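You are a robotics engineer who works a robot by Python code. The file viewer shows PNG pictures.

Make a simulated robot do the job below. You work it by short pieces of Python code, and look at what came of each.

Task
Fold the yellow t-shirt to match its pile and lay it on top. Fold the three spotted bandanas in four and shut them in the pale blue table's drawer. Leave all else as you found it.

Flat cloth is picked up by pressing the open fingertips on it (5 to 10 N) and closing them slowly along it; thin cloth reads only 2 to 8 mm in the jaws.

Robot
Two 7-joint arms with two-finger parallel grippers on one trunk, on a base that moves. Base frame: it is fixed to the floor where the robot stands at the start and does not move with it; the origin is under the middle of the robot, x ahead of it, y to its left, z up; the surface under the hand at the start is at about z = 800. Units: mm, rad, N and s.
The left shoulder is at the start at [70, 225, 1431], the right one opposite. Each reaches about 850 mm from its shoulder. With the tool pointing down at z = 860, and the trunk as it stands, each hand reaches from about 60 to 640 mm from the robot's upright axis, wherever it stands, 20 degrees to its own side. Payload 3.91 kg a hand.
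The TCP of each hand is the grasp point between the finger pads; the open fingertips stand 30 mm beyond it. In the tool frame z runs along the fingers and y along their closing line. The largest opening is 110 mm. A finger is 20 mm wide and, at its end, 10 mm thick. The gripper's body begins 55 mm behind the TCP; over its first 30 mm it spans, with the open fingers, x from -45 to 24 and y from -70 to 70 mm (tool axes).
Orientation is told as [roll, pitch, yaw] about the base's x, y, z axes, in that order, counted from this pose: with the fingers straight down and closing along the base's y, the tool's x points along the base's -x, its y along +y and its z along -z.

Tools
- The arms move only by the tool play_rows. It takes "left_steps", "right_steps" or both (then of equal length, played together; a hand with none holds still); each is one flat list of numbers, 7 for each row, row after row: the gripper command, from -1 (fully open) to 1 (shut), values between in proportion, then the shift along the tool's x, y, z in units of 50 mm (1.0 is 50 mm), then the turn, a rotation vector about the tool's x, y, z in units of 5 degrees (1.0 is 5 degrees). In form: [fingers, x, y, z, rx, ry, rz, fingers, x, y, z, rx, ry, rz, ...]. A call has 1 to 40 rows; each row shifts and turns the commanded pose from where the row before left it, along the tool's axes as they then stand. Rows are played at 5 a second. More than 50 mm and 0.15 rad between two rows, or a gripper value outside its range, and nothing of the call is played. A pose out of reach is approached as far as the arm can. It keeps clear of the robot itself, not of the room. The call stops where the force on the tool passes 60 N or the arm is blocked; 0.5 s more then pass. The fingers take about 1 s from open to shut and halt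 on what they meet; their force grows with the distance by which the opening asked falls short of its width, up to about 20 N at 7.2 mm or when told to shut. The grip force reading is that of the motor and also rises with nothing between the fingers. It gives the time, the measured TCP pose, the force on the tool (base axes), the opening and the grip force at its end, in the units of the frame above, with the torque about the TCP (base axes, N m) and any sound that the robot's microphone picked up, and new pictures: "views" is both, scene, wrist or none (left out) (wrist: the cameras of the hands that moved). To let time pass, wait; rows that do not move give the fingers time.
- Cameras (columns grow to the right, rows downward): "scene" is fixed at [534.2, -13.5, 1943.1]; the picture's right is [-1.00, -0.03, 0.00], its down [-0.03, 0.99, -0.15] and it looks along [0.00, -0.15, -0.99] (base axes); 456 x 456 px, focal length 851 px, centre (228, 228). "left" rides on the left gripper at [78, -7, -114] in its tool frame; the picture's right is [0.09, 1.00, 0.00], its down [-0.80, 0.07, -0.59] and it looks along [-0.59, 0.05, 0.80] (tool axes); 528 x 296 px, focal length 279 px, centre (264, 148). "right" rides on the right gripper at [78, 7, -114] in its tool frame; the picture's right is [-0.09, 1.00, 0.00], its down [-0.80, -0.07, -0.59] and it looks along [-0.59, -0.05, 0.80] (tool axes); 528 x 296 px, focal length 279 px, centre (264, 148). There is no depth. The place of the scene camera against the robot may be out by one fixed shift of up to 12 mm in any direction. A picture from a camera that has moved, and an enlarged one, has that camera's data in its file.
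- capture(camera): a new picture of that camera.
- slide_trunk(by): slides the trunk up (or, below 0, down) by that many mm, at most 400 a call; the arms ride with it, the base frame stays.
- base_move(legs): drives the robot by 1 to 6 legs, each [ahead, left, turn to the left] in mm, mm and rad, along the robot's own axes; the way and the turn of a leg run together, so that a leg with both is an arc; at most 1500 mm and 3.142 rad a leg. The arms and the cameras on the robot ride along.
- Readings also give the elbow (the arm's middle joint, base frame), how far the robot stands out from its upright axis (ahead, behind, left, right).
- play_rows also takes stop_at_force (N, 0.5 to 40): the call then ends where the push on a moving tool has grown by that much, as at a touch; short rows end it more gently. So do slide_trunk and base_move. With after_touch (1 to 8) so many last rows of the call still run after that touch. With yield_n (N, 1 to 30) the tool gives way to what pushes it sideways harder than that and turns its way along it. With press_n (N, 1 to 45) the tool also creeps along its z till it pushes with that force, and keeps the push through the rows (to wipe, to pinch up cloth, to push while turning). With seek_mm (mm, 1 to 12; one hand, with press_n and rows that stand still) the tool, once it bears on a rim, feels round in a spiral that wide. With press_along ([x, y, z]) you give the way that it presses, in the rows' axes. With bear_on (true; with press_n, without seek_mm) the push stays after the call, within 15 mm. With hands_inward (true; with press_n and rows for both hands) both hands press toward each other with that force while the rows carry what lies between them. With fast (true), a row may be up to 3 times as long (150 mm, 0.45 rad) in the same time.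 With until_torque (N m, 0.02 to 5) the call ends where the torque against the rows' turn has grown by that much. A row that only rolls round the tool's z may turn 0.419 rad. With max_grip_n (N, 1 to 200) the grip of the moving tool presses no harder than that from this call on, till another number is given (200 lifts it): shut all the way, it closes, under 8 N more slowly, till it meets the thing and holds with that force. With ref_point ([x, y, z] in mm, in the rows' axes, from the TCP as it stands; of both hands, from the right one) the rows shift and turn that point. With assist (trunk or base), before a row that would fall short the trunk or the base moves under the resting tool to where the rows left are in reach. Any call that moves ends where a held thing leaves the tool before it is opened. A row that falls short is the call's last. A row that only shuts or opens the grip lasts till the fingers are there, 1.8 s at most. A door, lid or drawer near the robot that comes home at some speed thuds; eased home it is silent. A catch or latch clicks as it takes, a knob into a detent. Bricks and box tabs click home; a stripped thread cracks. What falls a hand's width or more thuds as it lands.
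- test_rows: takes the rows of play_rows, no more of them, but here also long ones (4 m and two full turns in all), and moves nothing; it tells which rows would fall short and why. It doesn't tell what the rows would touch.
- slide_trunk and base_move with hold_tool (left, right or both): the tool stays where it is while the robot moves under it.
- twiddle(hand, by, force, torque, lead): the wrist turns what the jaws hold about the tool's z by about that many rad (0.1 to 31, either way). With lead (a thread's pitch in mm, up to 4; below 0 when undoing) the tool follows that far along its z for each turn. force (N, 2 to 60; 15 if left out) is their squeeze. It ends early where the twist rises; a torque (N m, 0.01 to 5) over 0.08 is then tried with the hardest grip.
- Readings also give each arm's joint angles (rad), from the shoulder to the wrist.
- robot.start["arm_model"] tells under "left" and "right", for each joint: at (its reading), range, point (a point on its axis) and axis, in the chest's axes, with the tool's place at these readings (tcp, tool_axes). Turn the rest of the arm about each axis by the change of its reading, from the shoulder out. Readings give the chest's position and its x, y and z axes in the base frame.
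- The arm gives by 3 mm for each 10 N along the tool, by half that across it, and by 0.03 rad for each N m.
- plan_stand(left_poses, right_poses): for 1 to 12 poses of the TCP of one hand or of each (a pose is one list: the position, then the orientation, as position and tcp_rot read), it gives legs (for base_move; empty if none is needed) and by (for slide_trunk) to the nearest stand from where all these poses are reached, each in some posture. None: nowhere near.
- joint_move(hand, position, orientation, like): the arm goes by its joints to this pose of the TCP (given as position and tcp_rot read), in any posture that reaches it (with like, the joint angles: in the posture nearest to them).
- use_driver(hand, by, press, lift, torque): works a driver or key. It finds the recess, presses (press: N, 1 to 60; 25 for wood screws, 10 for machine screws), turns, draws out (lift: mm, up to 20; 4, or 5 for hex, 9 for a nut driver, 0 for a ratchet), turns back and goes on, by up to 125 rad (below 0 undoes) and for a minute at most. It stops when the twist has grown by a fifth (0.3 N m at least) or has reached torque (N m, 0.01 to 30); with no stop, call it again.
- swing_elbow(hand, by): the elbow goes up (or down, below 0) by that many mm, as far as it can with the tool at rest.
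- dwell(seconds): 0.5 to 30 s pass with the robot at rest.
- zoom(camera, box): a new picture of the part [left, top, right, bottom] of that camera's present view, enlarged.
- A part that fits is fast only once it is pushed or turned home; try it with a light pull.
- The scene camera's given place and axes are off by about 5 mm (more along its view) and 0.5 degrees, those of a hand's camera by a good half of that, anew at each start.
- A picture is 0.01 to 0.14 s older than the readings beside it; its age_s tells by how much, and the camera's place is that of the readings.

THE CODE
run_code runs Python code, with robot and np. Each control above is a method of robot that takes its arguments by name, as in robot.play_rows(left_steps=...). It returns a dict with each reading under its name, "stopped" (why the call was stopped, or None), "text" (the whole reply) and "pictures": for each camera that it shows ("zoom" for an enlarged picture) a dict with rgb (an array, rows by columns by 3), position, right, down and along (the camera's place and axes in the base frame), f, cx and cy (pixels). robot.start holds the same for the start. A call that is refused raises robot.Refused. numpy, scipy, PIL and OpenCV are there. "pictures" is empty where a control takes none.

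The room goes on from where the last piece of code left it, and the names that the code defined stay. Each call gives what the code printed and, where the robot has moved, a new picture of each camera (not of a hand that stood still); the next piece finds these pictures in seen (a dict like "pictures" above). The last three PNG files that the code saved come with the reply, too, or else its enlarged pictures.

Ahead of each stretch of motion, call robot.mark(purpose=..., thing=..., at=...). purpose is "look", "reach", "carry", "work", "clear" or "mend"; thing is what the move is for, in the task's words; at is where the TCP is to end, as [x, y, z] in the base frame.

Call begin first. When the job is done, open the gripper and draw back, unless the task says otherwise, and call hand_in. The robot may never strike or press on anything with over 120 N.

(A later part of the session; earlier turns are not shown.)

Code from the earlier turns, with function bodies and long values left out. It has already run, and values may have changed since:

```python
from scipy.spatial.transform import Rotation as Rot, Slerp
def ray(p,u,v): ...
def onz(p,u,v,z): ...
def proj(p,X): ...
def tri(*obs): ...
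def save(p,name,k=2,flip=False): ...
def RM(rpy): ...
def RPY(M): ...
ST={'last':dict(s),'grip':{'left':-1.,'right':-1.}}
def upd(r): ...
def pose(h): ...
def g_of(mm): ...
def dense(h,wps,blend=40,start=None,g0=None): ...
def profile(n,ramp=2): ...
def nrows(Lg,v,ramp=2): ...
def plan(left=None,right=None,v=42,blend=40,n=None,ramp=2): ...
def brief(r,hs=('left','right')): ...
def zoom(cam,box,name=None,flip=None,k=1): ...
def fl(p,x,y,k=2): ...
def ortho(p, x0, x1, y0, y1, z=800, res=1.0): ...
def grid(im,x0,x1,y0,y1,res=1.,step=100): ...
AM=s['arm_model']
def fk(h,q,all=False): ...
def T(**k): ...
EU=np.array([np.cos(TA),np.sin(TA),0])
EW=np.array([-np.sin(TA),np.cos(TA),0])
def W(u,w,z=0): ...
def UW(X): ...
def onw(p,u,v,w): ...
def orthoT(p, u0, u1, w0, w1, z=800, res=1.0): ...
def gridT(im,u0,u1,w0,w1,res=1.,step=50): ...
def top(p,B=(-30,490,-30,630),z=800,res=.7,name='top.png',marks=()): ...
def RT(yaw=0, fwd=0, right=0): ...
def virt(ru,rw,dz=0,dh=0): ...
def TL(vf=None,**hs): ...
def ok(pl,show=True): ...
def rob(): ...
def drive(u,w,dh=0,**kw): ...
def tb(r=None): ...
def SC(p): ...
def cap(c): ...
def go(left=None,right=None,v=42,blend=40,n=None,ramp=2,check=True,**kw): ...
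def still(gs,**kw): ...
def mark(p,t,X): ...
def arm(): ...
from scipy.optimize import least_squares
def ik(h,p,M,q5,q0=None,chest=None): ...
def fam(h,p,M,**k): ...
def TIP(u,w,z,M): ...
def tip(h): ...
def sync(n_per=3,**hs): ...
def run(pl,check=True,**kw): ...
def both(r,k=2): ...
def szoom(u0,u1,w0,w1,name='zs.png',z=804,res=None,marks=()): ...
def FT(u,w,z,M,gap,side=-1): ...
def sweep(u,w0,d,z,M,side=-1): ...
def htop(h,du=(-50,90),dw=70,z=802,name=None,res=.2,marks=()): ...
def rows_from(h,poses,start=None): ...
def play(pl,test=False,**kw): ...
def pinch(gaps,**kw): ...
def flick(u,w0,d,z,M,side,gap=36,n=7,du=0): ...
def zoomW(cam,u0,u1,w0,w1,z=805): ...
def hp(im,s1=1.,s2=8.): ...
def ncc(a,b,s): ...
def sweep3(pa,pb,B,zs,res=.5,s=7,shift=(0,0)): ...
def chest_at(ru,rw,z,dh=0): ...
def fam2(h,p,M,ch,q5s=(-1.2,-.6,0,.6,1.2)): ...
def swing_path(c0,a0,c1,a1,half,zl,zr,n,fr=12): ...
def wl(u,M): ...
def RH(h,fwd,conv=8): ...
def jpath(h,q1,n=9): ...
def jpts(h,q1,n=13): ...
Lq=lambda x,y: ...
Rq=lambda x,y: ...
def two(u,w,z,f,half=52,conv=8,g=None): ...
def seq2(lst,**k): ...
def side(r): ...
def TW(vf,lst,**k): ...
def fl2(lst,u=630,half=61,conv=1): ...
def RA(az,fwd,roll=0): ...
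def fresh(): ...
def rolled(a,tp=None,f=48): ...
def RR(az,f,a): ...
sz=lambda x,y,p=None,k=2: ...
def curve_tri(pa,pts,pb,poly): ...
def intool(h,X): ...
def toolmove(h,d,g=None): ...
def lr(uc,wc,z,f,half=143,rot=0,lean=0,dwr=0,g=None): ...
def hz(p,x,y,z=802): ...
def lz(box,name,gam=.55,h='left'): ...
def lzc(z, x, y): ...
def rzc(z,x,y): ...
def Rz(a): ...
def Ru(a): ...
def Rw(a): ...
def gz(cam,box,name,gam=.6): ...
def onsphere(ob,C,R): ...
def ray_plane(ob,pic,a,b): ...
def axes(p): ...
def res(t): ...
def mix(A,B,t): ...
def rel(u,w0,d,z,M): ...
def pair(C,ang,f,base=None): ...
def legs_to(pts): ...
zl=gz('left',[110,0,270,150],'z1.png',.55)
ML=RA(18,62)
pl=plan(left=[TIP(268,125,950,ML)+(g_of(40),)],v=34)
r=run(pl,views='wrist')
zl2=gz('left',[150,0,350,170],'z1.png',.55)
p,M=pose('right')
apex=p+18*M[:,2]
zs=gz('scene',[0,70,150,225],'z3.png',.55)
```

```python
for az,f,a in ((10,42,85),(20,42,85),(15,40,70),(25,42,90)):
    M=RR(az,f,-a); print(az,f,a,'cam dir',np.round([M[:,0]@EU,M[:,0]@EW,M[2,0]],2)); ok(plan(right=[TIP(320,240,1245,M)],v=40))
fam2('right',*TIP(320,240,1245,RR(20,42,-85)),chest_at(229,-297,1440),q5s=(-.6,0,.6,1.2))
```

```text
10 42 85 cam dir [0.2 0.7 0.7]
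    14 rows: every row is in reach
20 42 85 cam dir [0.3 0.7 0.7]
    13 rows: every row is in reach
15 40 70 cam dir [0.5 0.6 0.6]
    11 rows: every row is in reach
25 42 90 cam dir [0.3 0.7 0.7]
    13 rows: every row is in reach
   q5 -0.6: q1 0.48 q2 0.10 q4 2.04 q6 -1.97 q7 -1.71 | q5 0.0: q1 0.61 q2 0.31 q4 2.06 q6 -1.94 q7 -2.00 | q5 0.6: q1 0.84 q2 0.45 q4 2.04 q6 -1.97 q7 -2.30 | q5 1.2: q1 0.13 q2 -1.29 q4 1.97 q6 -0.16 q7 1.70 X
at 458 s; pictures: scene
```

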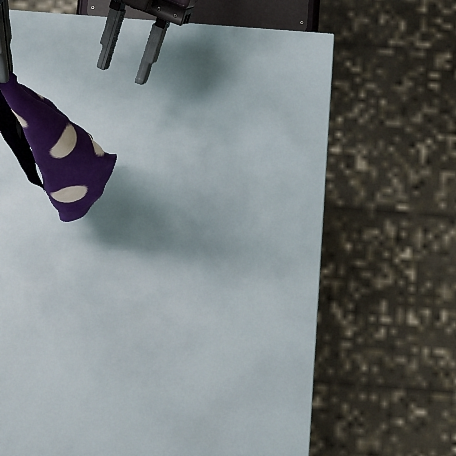

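```python
M=RR(15,42,-100)
mark('work','purple spotted bandana',TIP(315,245,1247,M)[0])
pl=plan(right=[TIP(315,245,1247,M)],v=42); r=run(pl,views='both')
robot.dwell(seconds=.5)
save(cap('left'),'l.png',2,True); save(cap('right'),'r.png',2,True); zs=gz('scene',[0,60,200,260],'z3.png',.55)
```

```text
t 461.6 stopped None robot u,w,dh [ 228.9 -297.5    0.2] chest z 1439.2
  left uwz [260.5 100.6 964.1] lean fwd/right 60.9 29.4 yaw -18.0 F [1.4, -1.4, -0.1] gap 39.4 gf 0.0
  right uwz [ 308.8  226.2 1269.2] lean fwd/right 41.1 13.2 yaw 178.2 F [-1.0, -2.0, -2.0] gap 2.2 gf 2.2
left q [0.49, 0.38, -1.86, 1.59, 1.07, -0.72, 0.66] elbow(chest) [ 195.   317.7 -254.6]
right q [0.75, 0.42, -0.97, 2.06, 0.48, -1.92, -2.6] elbow(chest) [ 266.6 -330.7 -196.3]
at 463 s; pictures: scene, right, l.png, r.png, z3.png
```

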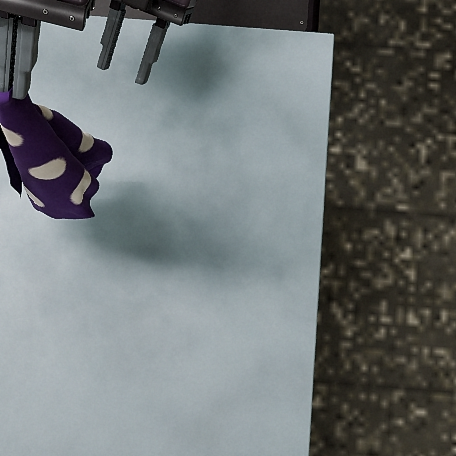

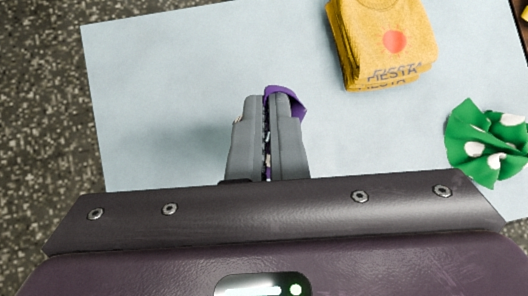

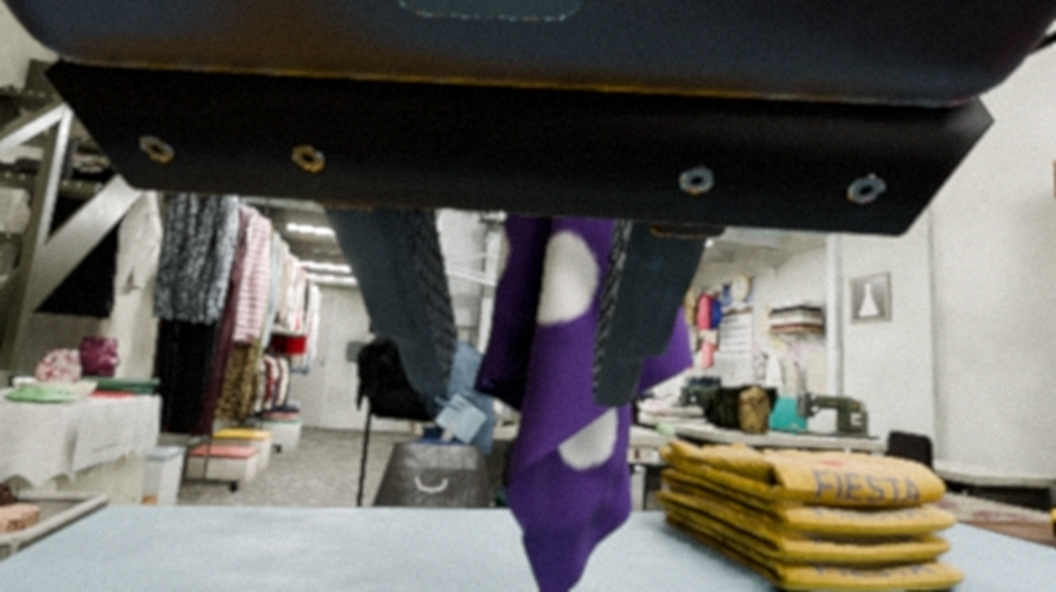

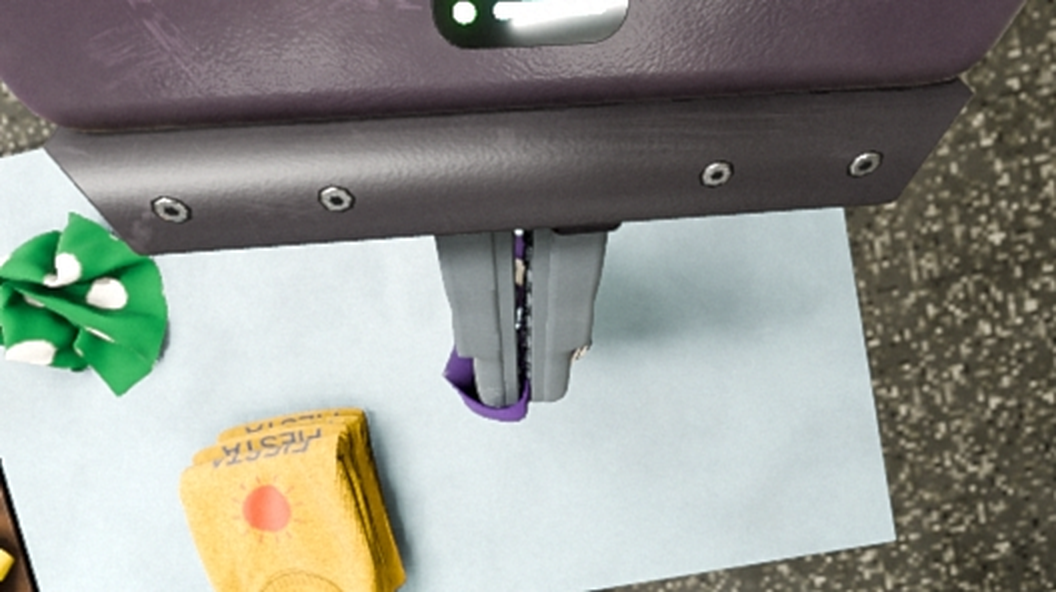

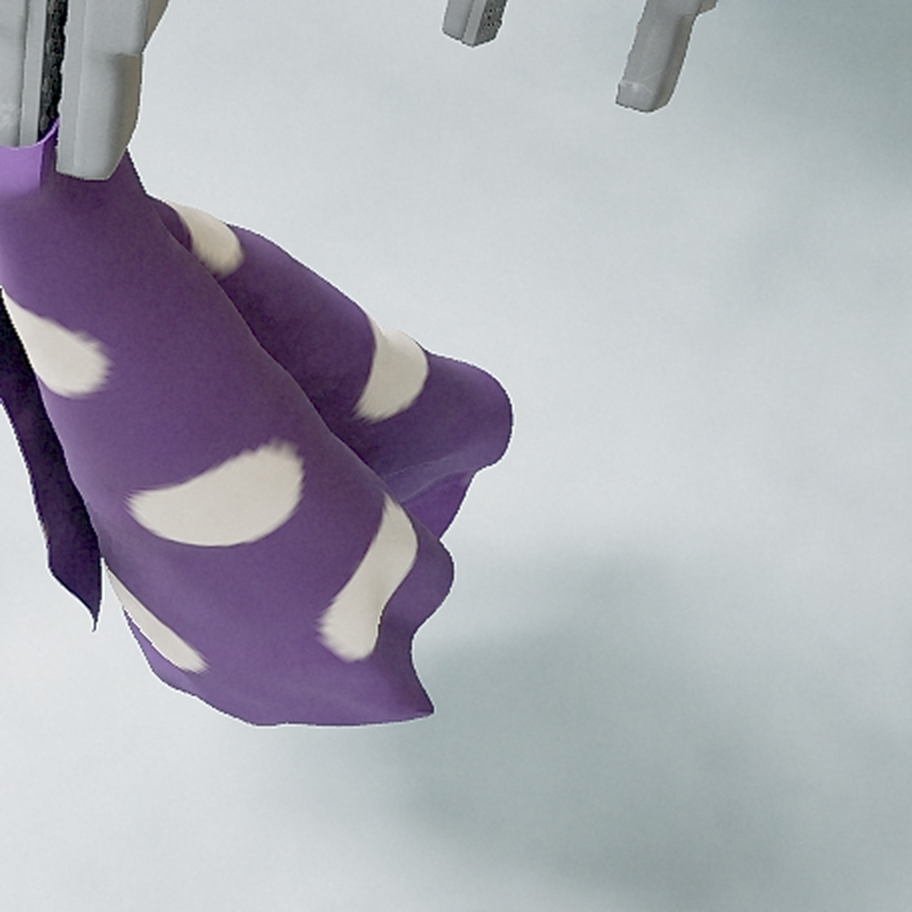

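```python
zl3=gz('left',[140,0,330,190],'z1.png',.55); zs=gz('scene',[0,110,90,210],'z3.png',.4)
```

```text
at 463 s; pictures: z1.png, z3.png
```

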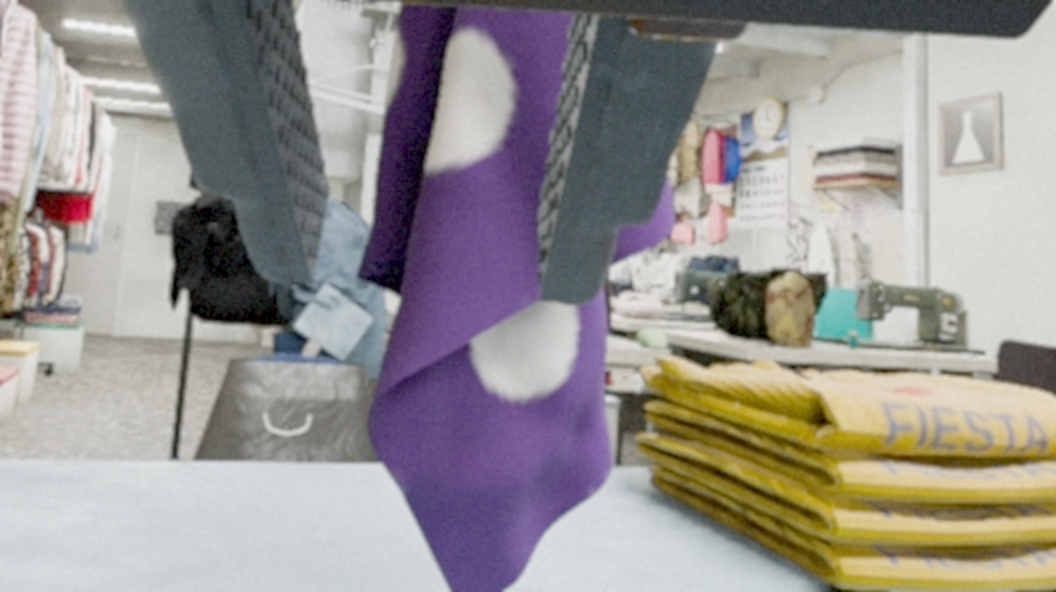

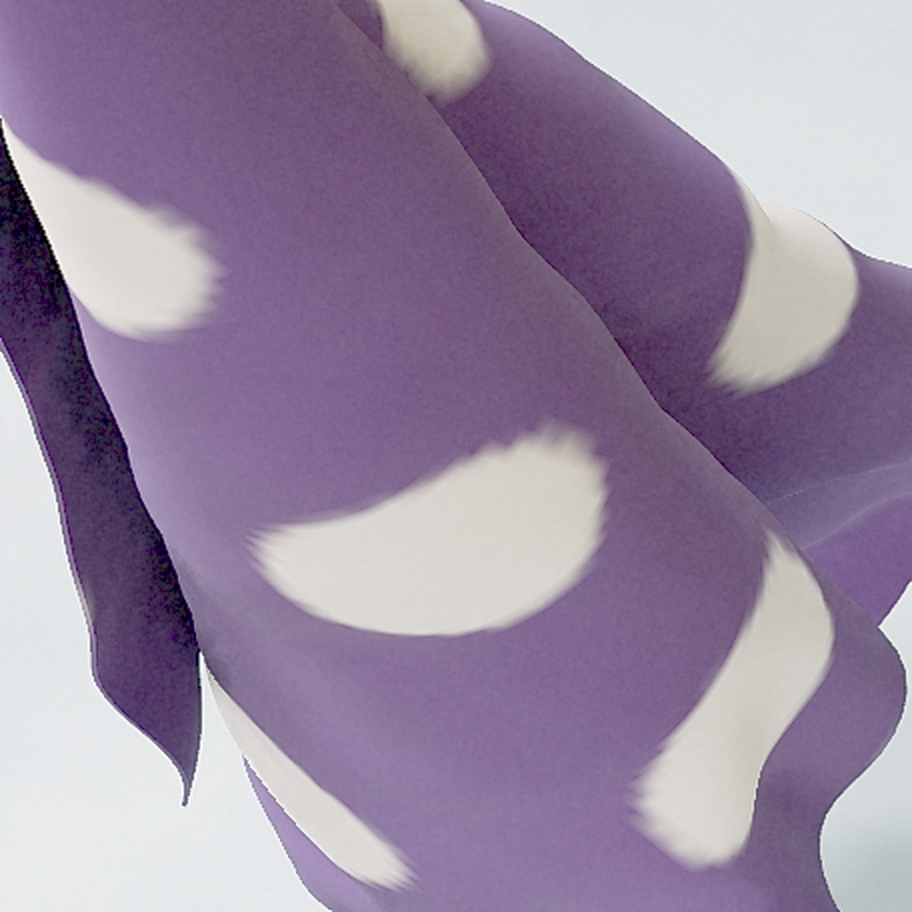

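```python
def elbow_of(h,q):
    # elbow point in chest axes
    A=AM[h]; pt=np.array(A['point'][3],float)
    for j in (2,1,0):
        Rj=Rot.from_rotvec(np.array(A['axis'][j])*(q[j]-A['at'][j])).as_matrix(); c=np.array(A['point'][j]); pt=c+Rj@(pt-c)
    return pt
def allik(h,p,M,ch,n=60,seed=0):
    C,c=ch; pc=C.T@(np.array(p)-c); Mc=C.T@M; rg=np.array(AM[h]['range']); rs=np.random.RandomState(seed); out=[]
    def res(q):
        a,b=fk(h,q); return np.r_[a-pc,200*Rot.from_matrix(b@Mc.T).as_rotvec()]
    for i in range(n):
        q0=rg[:,0]+rs.rand(7)*(rg[:,1]-rg[:,0])
        o=least_squares(res,q0,bounds=(rg[:,0],rg[:,1]),max_nfev=40)
        if np.linalg.norm(o.fun)<1.5: out.append(o.x)
    out.sort(key=lambda q:elbow_of(h,q)[2])
    return out
ch=chest_at(229,-297,1440)
for f in (22,10):
    print('fwd',f)
    S=allik('right',*TIP(315,235,1235,RT(150,f)),ch,n=40)
    for q in S[::max(1,len(S)//7)]: print('  ',np.round(q,2),np.round(elbow_of('right',q)))
```

```text
fwd 22
   [ 1.8  0.5 -1.6  1.8 -1.5 -0.1  0.2] [ 327. -356.   67.]
   [ 1.8  0.5 -1.6  1.8 -1.5 -0.1  0.2] [ 326. -356.   68.]
   [ 1.9  0.5 -1.7  1.8 -1.4 -0.1  0.2] [ 324. -356.   76.]
   [ 1.9  0.5 -1.7  1.8 -1.4 -0.1  0.2] [ 323. -355.   82.]
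   [ 1.9  0.5 -1.7  1.8 -1.4 -0.1  0.2] [ 323. -355.   83.]
   [ 1.9  0.5 -1.7  1.8 -1.4 -0.1  0.3] [ 322. -354.   86.]
   [ 1.9  0.5 -1.8  1.8 -1.4 -0.1  0.3] [ 320. -353.   94.]
   [ 2.1  0.5 -2.   1.9 -1.2  0.1  0.3] [ 303. -337.  145.]
fwd 10
   [ 1.9  0.4 -1.7  1.6 -1.5  0.1  0.1] [ 331. -333.   89.]
   [ 1.9  0.4 -1.8  1.6 -1.4  0.1  0.1] [ 331. -333.   90.]
   [ 1.9  0.4 -1.8  1.6 -1.4  0.1  0.1] [ 330. -333.   91.]
   [ 1.9  0.4 -1.8  1.6 -1.4  0.1  0.1] [ 330. -332.   93.]
   [ 1.9  0.4 -1.8  1.6 -1.4  0.2  0.1] [ 329. -331.   97.]
   [ 1.9  0.4 -1.8  1.6 -1.4  0.2  0.1] [ 328. -331.   99.]
   [ 1.9  0.4 -1.8  1.6 -1.4  0.2  0.1] [ 327. -331.  101.]
   [ 2.4  0.2 -2.5  1.8 -0.7  0.6  0.5] [ 270. -258.  218.]
at 463 s; pictures: none, as the robot has not moved
```

```python
def rpy_of(M):
    o=least_squares(lambda r:Rot.from_matrix(RM(r)@M.T).as_rotvec(),[0,0,0])
    best=o
    for y in (1.5,-1.5,3.):
        o=least_squares(lambda r:Rot.from_matrix(RM(r)@M.T).as_rotvec(),[0,0,y])
        if o.cost<best.cost-1e-9: best=o
    return best.x
Pt,Mt=TIP(320,245,1240,RT(125,6))
S=allik('right',Pt,Mt,ch,n=30)
for q in S[::max(1,len(S)//5)]: print('  ',np.round(q,2),np.round(elbow_of('right',q)))
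print(rpy_of(Mt), np.abs(RM(rpy_of(Mt))-Mt).max())
```

```text
   [ 1.9  0.4 -1.8  1.5 -1.5  0.2  0.5] [ 333. -320.   97.]
   [ 1.9  0.4 -1.8  1.5 -1.5  0.2  0.5] [ 333. -320.   97.]
   [ 1.9  0.4 -1.8  1.5 -1.4  0.3  0.5] [ 332. -319.  101.]
   [ 1.9  0.4 -1.8  1.5 -1.4  0.3  0.5] [ 331. -319.  103.]
   [ 2.   0.4 -1.9  1.5 -1.4  0.3  0.5] [ 329. -318.  109.]
   [ 2.3  0.3 -2.3  1.6 -1.   0.6  0.7] [ 299. -284.  180.]
   [ 2.3  0.2 -2.4  1.6 -0.9  0.6  0.7] [ 290. -272.  194.]
[-0.1  0.1 -2.6] 1.6653345369377348e-15
at 463 s; pictures: none, as the robot has not moved
```

```python
mark('work','purple spotted bandana',Pt)
r=upd(robot.joint_move(hand='right',position=[float(x) for x in Pt],orientation=[float(x) for x in rpy_of(Mt)],like=[2.1,.35,-2.05,1.55,-1.25,.42,.6])); tb(r); arm()
save(cap('left'),'l.png',2,True); save(cap('right'),'r.png',2,True); zs=gz('scene',[0,60,200,260],'z3.png',.55)
```

```text
Traceback (most recent call last):
  File "code187", line 2, in <module>
    r=upd(robot.joint_move(hand='right',position=[float(x) for x in Pt],orientation=[float(x) for x in rpy_of(Mt)],like=[2.1,.35,-2.05,1.55,-1.25,.42,.6])); tb(r); arm()
          ~~~~~~~~~~~~~~~~^^^^^^^^^^^^^^^^^^^^^^^^^^^^^^^^^^^^^^^^^^^^^^^^^^^^^^^^^^^^^^^^^^^^^^^^^^^^^^^^^^^^^^^^^^^^^^^^^^^^^^^^^^^^^^^^^^^^^^^^^^^^^^^^
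Refused: it found no way there; nothing moved
at 463 s; pictures: scene
```

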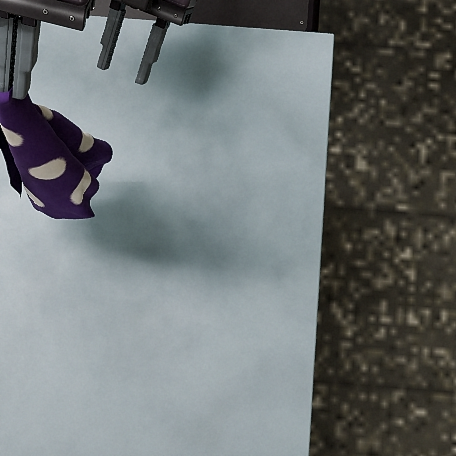

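```python
C,c=np.array(ST['last']['chest axes']).T,np.array(ST['last']['chest position'])
def world(h,q):
    a,b=fk(h,q); return c+C@a,C@b
q0=np.array(ST['last']['right_joint angles']); q1=np.array([2.1,.35,-2.05,1.55,-1.25,.42,.6])
for t in np.linspace(0,1,6):
    p,M=world('right',q0+(q1-q0)*t); print(round(t,1),np.round(UW(p+30*M[:,2])),np.round([M[:,2]@EU,M[:,2]@EW,M[2,2]],2))
# path with the tip held in place
T0=W(318,245,1245); path=[]
for t in np.linspace(0,1,9):
    qr=q0+(q1-q0)*t
    def res(q):
        p,M=world('right',q); return np.r_[(p+30*M[:,2]-T0)/10,(q-qr)*np.array([.5,.5,.5,.3,2,2,2])]
    q=least_squares(res,qr).x; p,M=world('right',q); path.append((q,p,M))
    print(np.round(q,2),np.round([M[:,2]@EU,M[:,2]@EW,M[2,2]],2),'cam',np.round([M[:,0]@EU,M[:,0]@EW,M[2,0]],2))
```

```text
0.0 [ 312.  241. 1249.] [ 0.2  0.7 -0.7]
0.2 [ 203.  305. 1332.] [-0.1  0.9 -0.3]
0.4 [  92.  299. 1338.] [-0.5  0.8 -0.2]
0.6 [  71.  276. 1267.] [-0.6  0.6 -0.5]
0.8 [ 170.  266. 1208.] [-0.4  0.4 -0.8]
1.0 [ 318.  241. 1235.] [-0.   0.1 -1. ]
[ 0.8  0.4 -1.   2.   0.5 -1.9 -2.6] [ 0.2  0.6 -0.7] cam [0.  0.8 0.7]
[ 0.8  0.7 -1.1  2.2  0.3 -1.6 -2.2] [ 0.1  0.8 -0.5] cam [-0.   0.6  0.8]
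[ 0.9  0.9 -1.3  2.3  0.1 -1.4 -1.8] [-0.   0.9 -0.4] cam [-0.   0.4  0.9]
[ 1.1  1.  -1.5  2.3 -0.2 -1.1 -1.4] [-0.2  0.9 -0.4] cam [0.1 0.4 0.9]
[ 1.4  1.1 -1.6  2.3 -0.4 -0.8 -1. ] [-0.3  0.8 -0.5] cam [0.1 0.5 0.8]
[ 1.7  1.1 -1.7  2.2 -0.6 -0.5 -0.6] [-0.4  0.7 -0.6] cam [0.2 0.7 0.7]
[ 2.   0.9 -1.9  2.1 -0.8 -0.2 -0.2] [-0.4  0.5 -0.8] cam [0.3 0.8 0.4]
[ 2.1  0.6 -2.   1.9 -1.1  0.1  0.2] [-0.2  0.3 -0.9] cam [0.5 0.8 0.2]
[ 2.1  0.4 -2.   1.6 -1.2  0.4  0.6] [-0.   0.1 -1. ] cam [0.8 0.5 0.1]
at 463 s; pictures: none, as the robot has not moved
```

```python
def jm(h,p,M,like):
    r=upd(robot.joint_move(hand=h,position=[float(x) for x in p],orientation=[float(x) for x in rpy_of(M)],like=[float(x) for x in like])); ST['off'][h]=0.; tb(r); arm(); return r
q,p,M=path[4]; jm('right',p,M,q)
jm('right',Pt,Mt,[2.1,.35,-2.05,1.55,-1.25,.42,.6])
save(cap('left'),'l.png',2,True); save(cap('right'),'r.png',2,True); zs=gz('scene',[0,60,200,260],'z3.png',.55)
```

```text
Traceback (most recent call last):
  File "code189", line 3, in <module>
    q,p,M=path[4]; jm('right',p,M,q)
                   ~~^^^^^^^^^^^^^^^
  File "code189", line 2, in jm
    r=upd(robot.joint_move(hand=h,position=[float(x) for x in p],orientation=[float(x) for x in rpy_of(M)],like=[float(x) for x in like])); ST['off'][h]=0.; tb(r); arm(); return r
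          ~~~~~~~~~~~~~~~~^^^^^^^^^^^^^^^^^^^^^^^^^^^^^^^^^^^^^^^^^^^^^^^^^^^^^^^^^^^^^^^^^^^^^^^^^^^^^^^^^^^^^^^^^^^^^^^^^^^^^^^^^^^^^^^
Refused: it found no way there; nothing moved
at 463 s; pictures: scene
```

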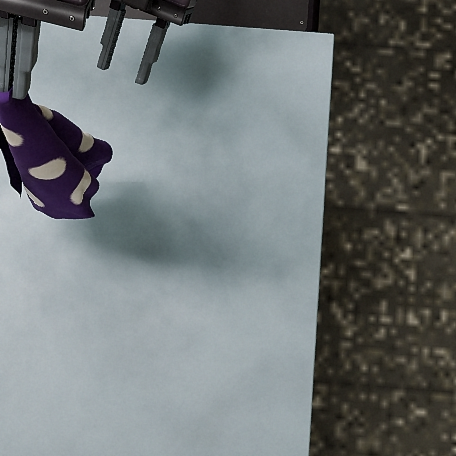

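```python
q,p,M=path[3]
pl=plan(right=[(p,M)],v=42); r=run(pl)
r=upd(robot.swing_elbow(hand='right',by=230)); tb(r); arm()
pl=plan(right=[(path[6][1],path[6][2]),(Pt,Mt)],v=40); ok(pl)
```

```text
t 465.8 stopped None robot u,w,dh [ 228.9 -297.5    0.2] chest z 1440.5
  left uwz [260.8 100.6 964.1] lean fwd/right 60.9 29.3 yaw -18.0 F [1.2, -1.4, -0.4] gap 39.4 gf 0.1
  right uwz [ 323.6  218.1 1257.1] lean fwd/right 65.8 -27.1 yaw 173.2 F [-4.0, -1.8, -1.9] gap 2.2 gf 2.8
left q [0.49, 0.38, -1.86, 1.59, 1.07, -0.72, 0.66] elbow(chest) [ 195.7  317.1 -255.1]
right q [0.1, 0.5, -0.56, 2.31, 0.23, -1.07, -2.62] elbow(chest) [ 109.6 -358.6 -265.1]
t 468.5 stopped None robot u,w,dh [ 228.9 -297.5    0.2] chest z 1440.2
  left uwz [261.2 100.5 964.1] lean fwd/right 60.9 29.4 yaw -18.1 F [0.7, -1.3, -0.6] gap 39.4 gf 0.0
  right uwz [ 323.8  218.9 1256.6] lean fwd/right 66.0 -26.8 yaw 172.7 F [-2.2, -1.9, -1.2] gap 2.2 gf 3.0
left q [0.49, 0.38, -1.86, 1.59, 1.07, -0.72, 0.66] elbow(chest) [ 195.2  317.5 -254.8]
right q [1.35, 1.02, -1.67, 2.31, -0.21, -1.07, -1.26] elbow(chest) [ 233.7 -469.4  -39.1]
    16 rows: every row is in reach
at 469 s; pictures: scene, right
```

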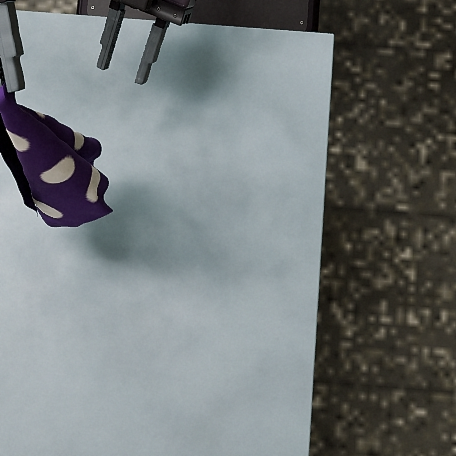

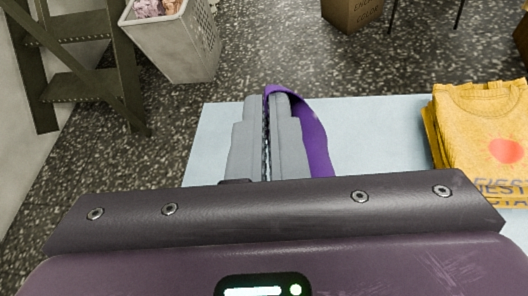

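```python
r=run(pl,views='wrist')
save(cap('left'),'l.png',2,True); save(cap('right'),'r.png',2,True); zs=gz('scene',[0,60,200,260],'z3.png',.55)
```

```text
t 472.7 stopped None robot u,w,dh [ 228.9 -297.5    0.2] chest z 1439.7
  left uwz [260.5 100.6 964. ] lean fwd/right 60.9 29.4 yaw -18.0 F [1.0, -1.6, -0.9] gap 39.4 gf 0.1
  right uwz [ 319.4  241.2 1270.5] lean fwd/right 6.2 -0.1 yaw 125.0 F [-0.9, -1.3, -1.9] gap 2.2 gf 3.0
left q [0.48, 0.38, -1.86, 1.59, 1.08, -0.72, 0.66] elbow(chest) [ 194.4  317.8 -255. ]
right q [1.95, 0.4, -1.8, 1.52, -1.46, 0.25, 0.5] elbow(chest) [ 329.6 -324.6  101.6]
at 474 s; pictures: scene, right, l.png, r.png, z3.png
```

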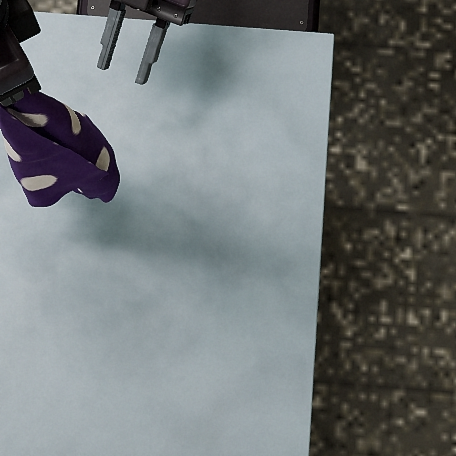

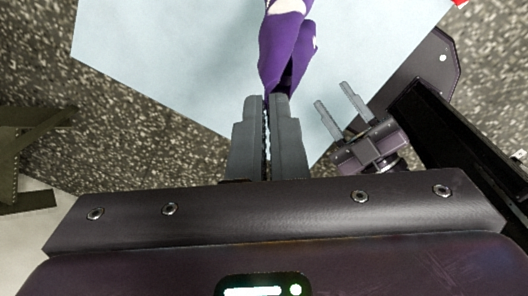

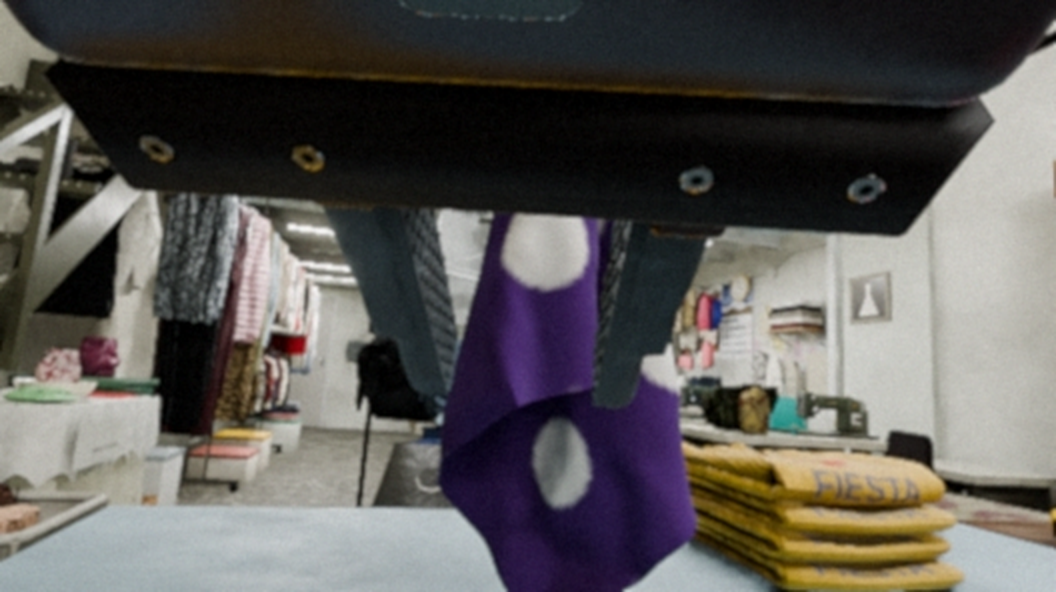

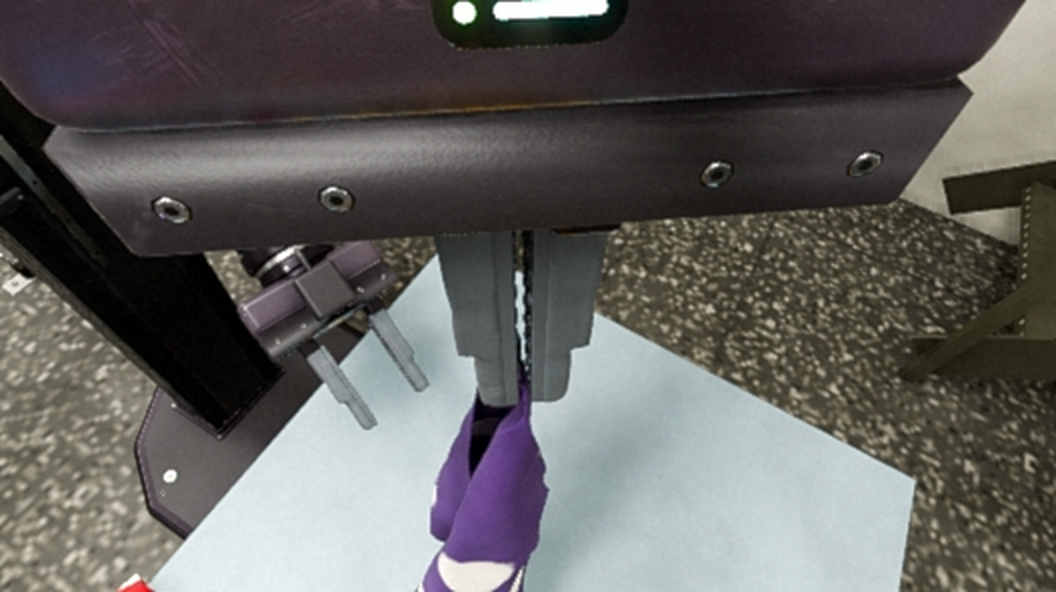

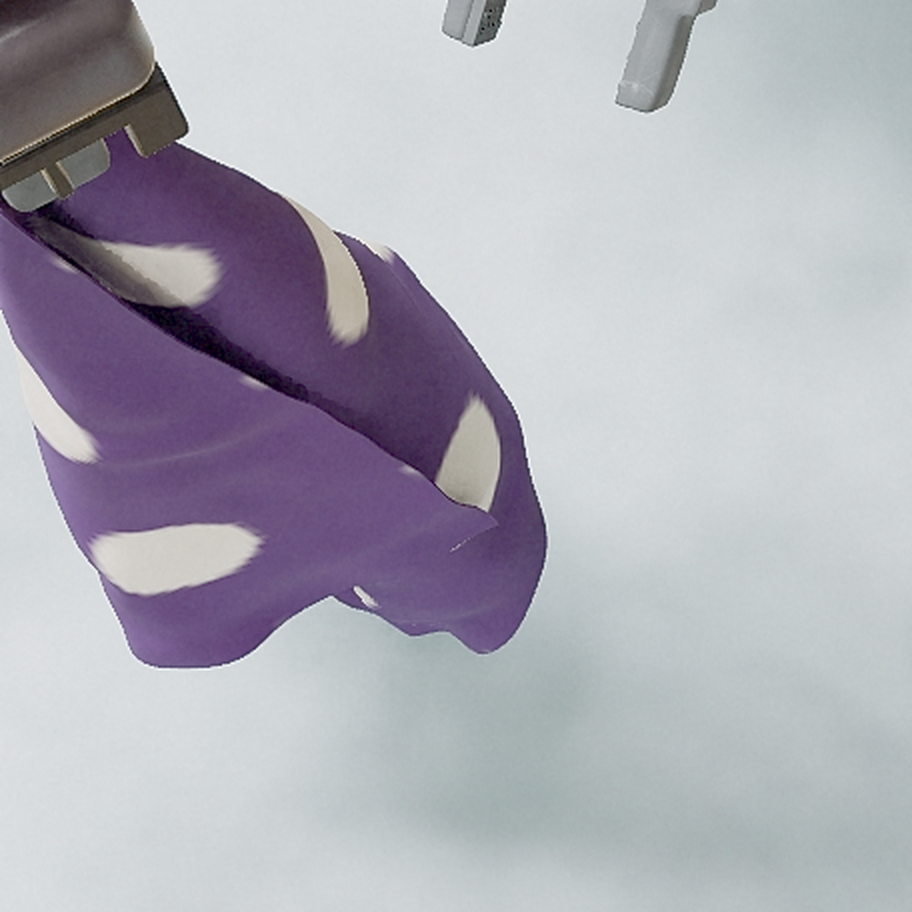

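```python
mark('look','purple spotted bandana',pose('left')[0])
r=still({'left':[g_of(100)]*4},views='wrist'); both(r)
zl3=gz('left',[150,0,330,180],'z1.png',.55); zr=gz('right',[220,0,330,110],'z2.png',.6)
```

```text
t 475.8 stopped None robot u,w,dh [ 228.9 -297.5    0.2] chest z 1439.7
  left uwz [260.4 100.1 964. ] lean fwd/right 60.8 29.7 yaw -17.1 F [1.1, -2.1, -1.6] gap 100.3 gf 0.0
  right uwz [ 319.2  240.2 1269.9] lean fwd/right 6.3 -0.1 yaw 125.0 F [0.6, -0.2, -1.5] gap 2.2 gf 3.0
at 477 s; pictures: scene, left, l.png, z1.png, z2.png
```

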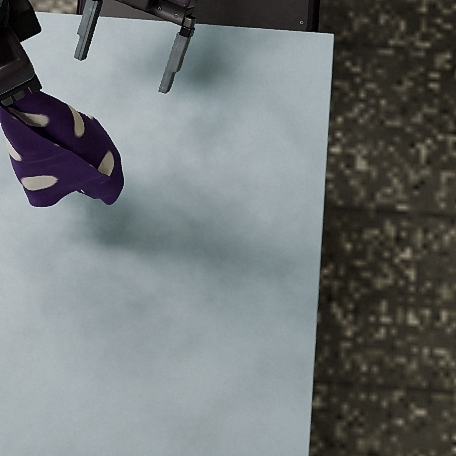

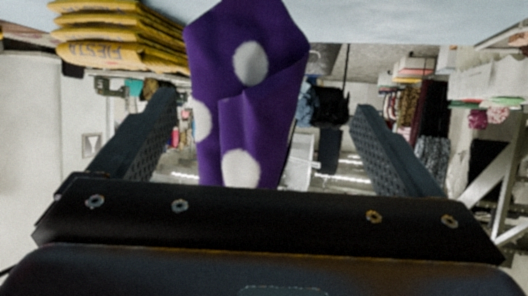

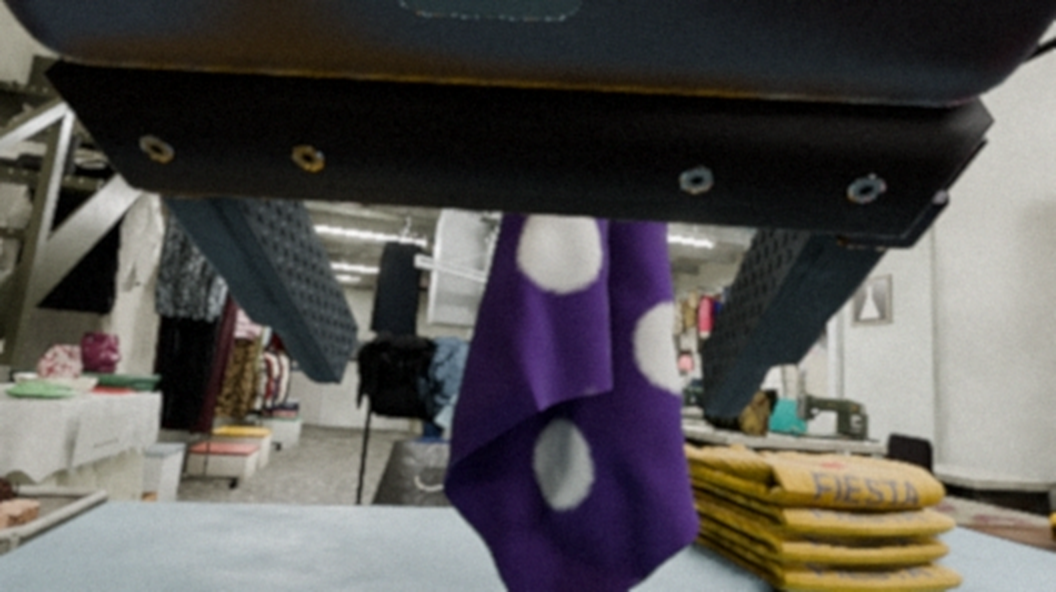

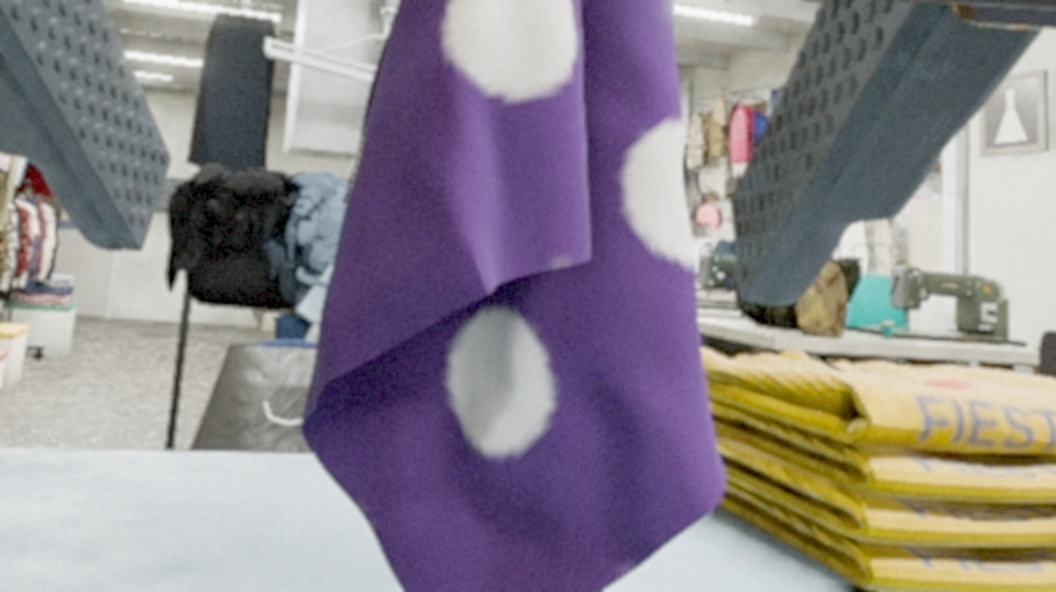

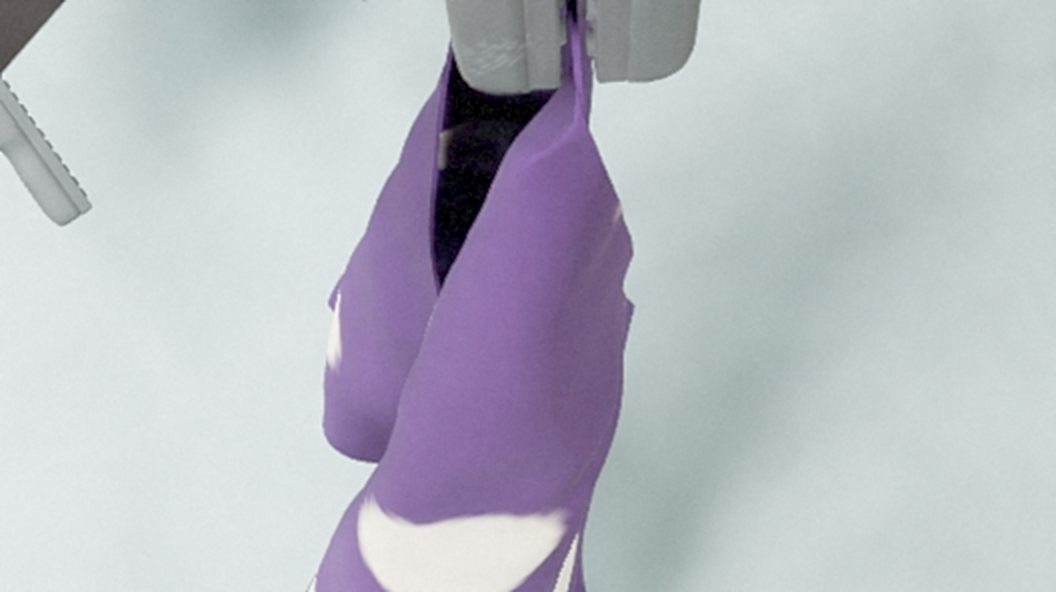

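```python
M=RT(222,6)
ML=RA(25,62)
mark('work','purple spotted bandana',TIP(325,245,1245,M)[0])
pl=plan(right=[TIP(325,245,1245,M)],left=[TIP(215,110,955,ML)+(g_of(40),)],v=40); r=run(pl,views='both')
robot.dwell(seconds=1.)
save(cap('left'),'l.png',2,True); save(cap('right'),'r.png',2,True); zs=gz('scene',[0,60,200,260],'z3.png',.55)
```

```text
t 481.1 stopped None robot u,w,dh [ 228.9 -297.5    0.2] chest z 1440.2
  left uwz [202.9  87.  969.3] lean fwd/right 59.5 38.7 yaw -26.0 F [1.1, -0.6, -0.7] gap 41.3 gf 0.0
  right uwz [ 325.6  242.6 1273.9] lean fwd/right 5.9 -0.1 yaw -137.9 F [-0.1, -1.0, -1.5] gap 2.2 gf 2.9
left q [0.55, 0.63, -1.93, 1.78, 0.95, -0.58, 0.73] elbow(chest) [ 192.2  387.2 -217.4]
right q [2.26, 0.3, -2.25, 1.61, -1.06, 0.54, -1.04] elbow(chest) [ 296.3 -298.9  177.8]
at 483 s; pictures: scene, right, left, l.png, r.png, z3.png
```

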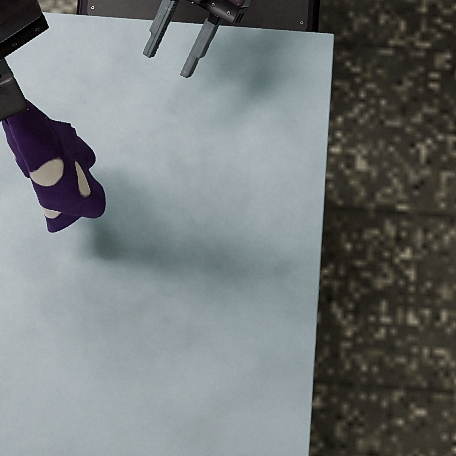

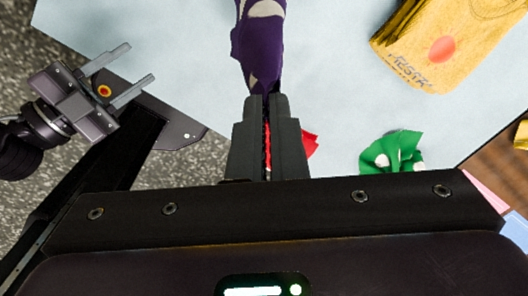

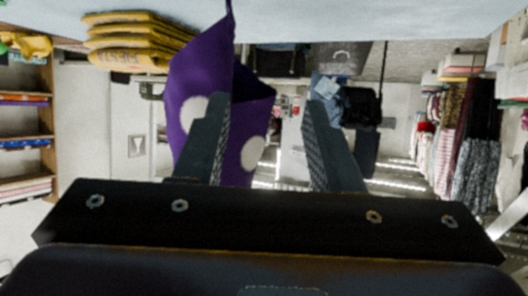

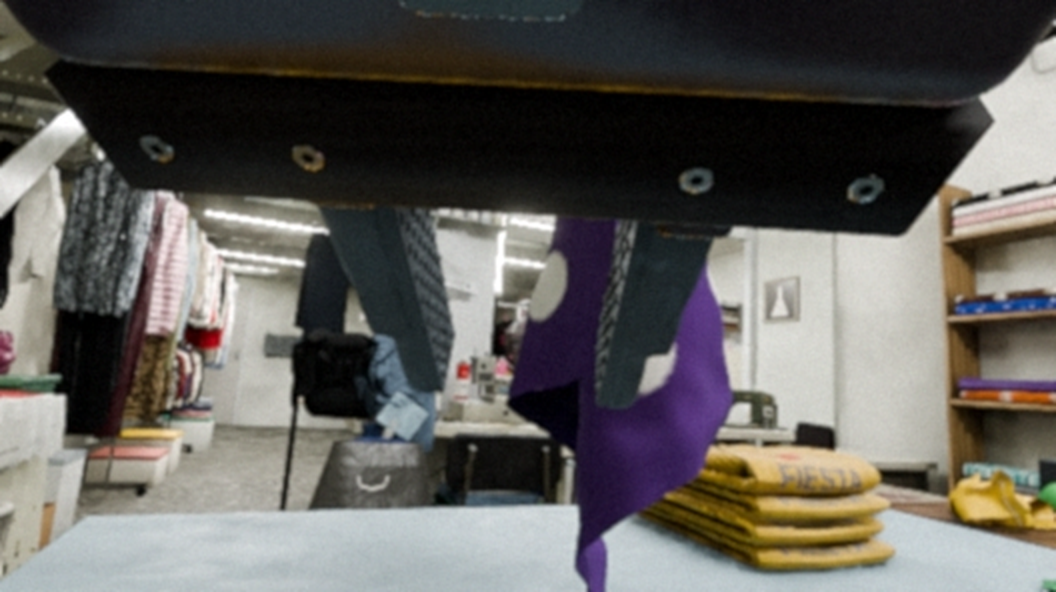

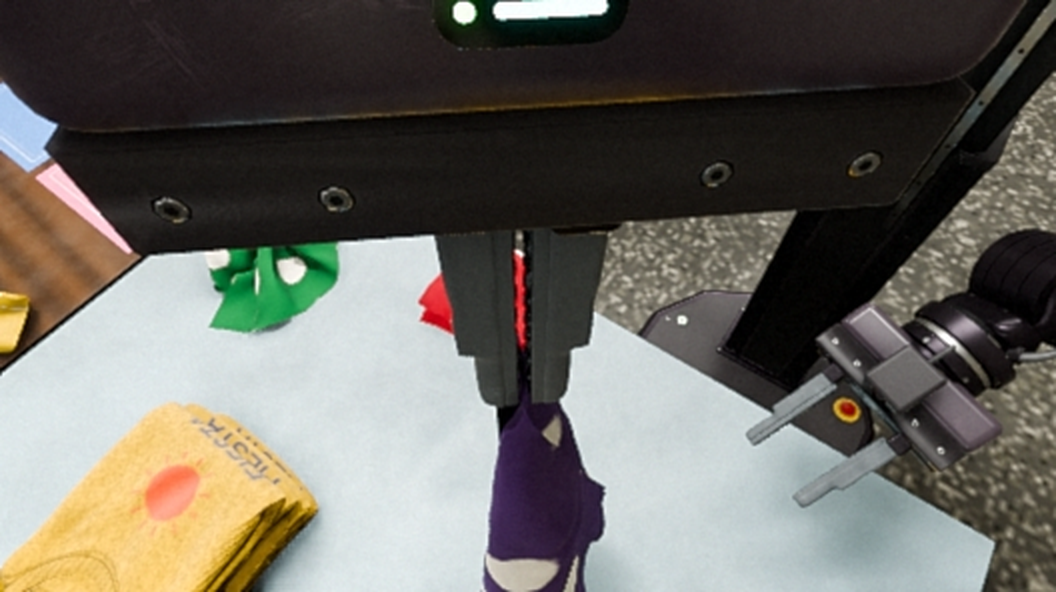

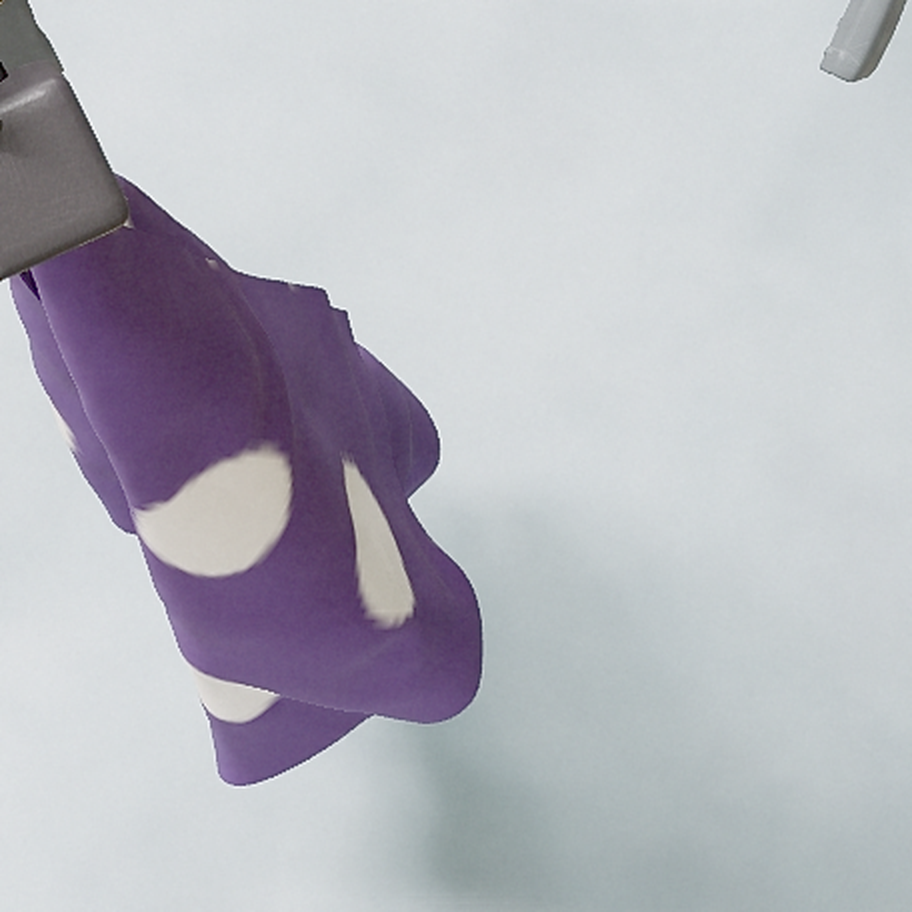

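```python
zr=gz('right',[200,0,300,100],'z2.png',.5); zl3=gz('left',[170,20,330,170],'z1.png',.5); zs2=gz('scene',[40,100,110,170],'z3.png',.5)
```

```text
at 485 s; pictures: z2.png, z1.png, z3.png
```

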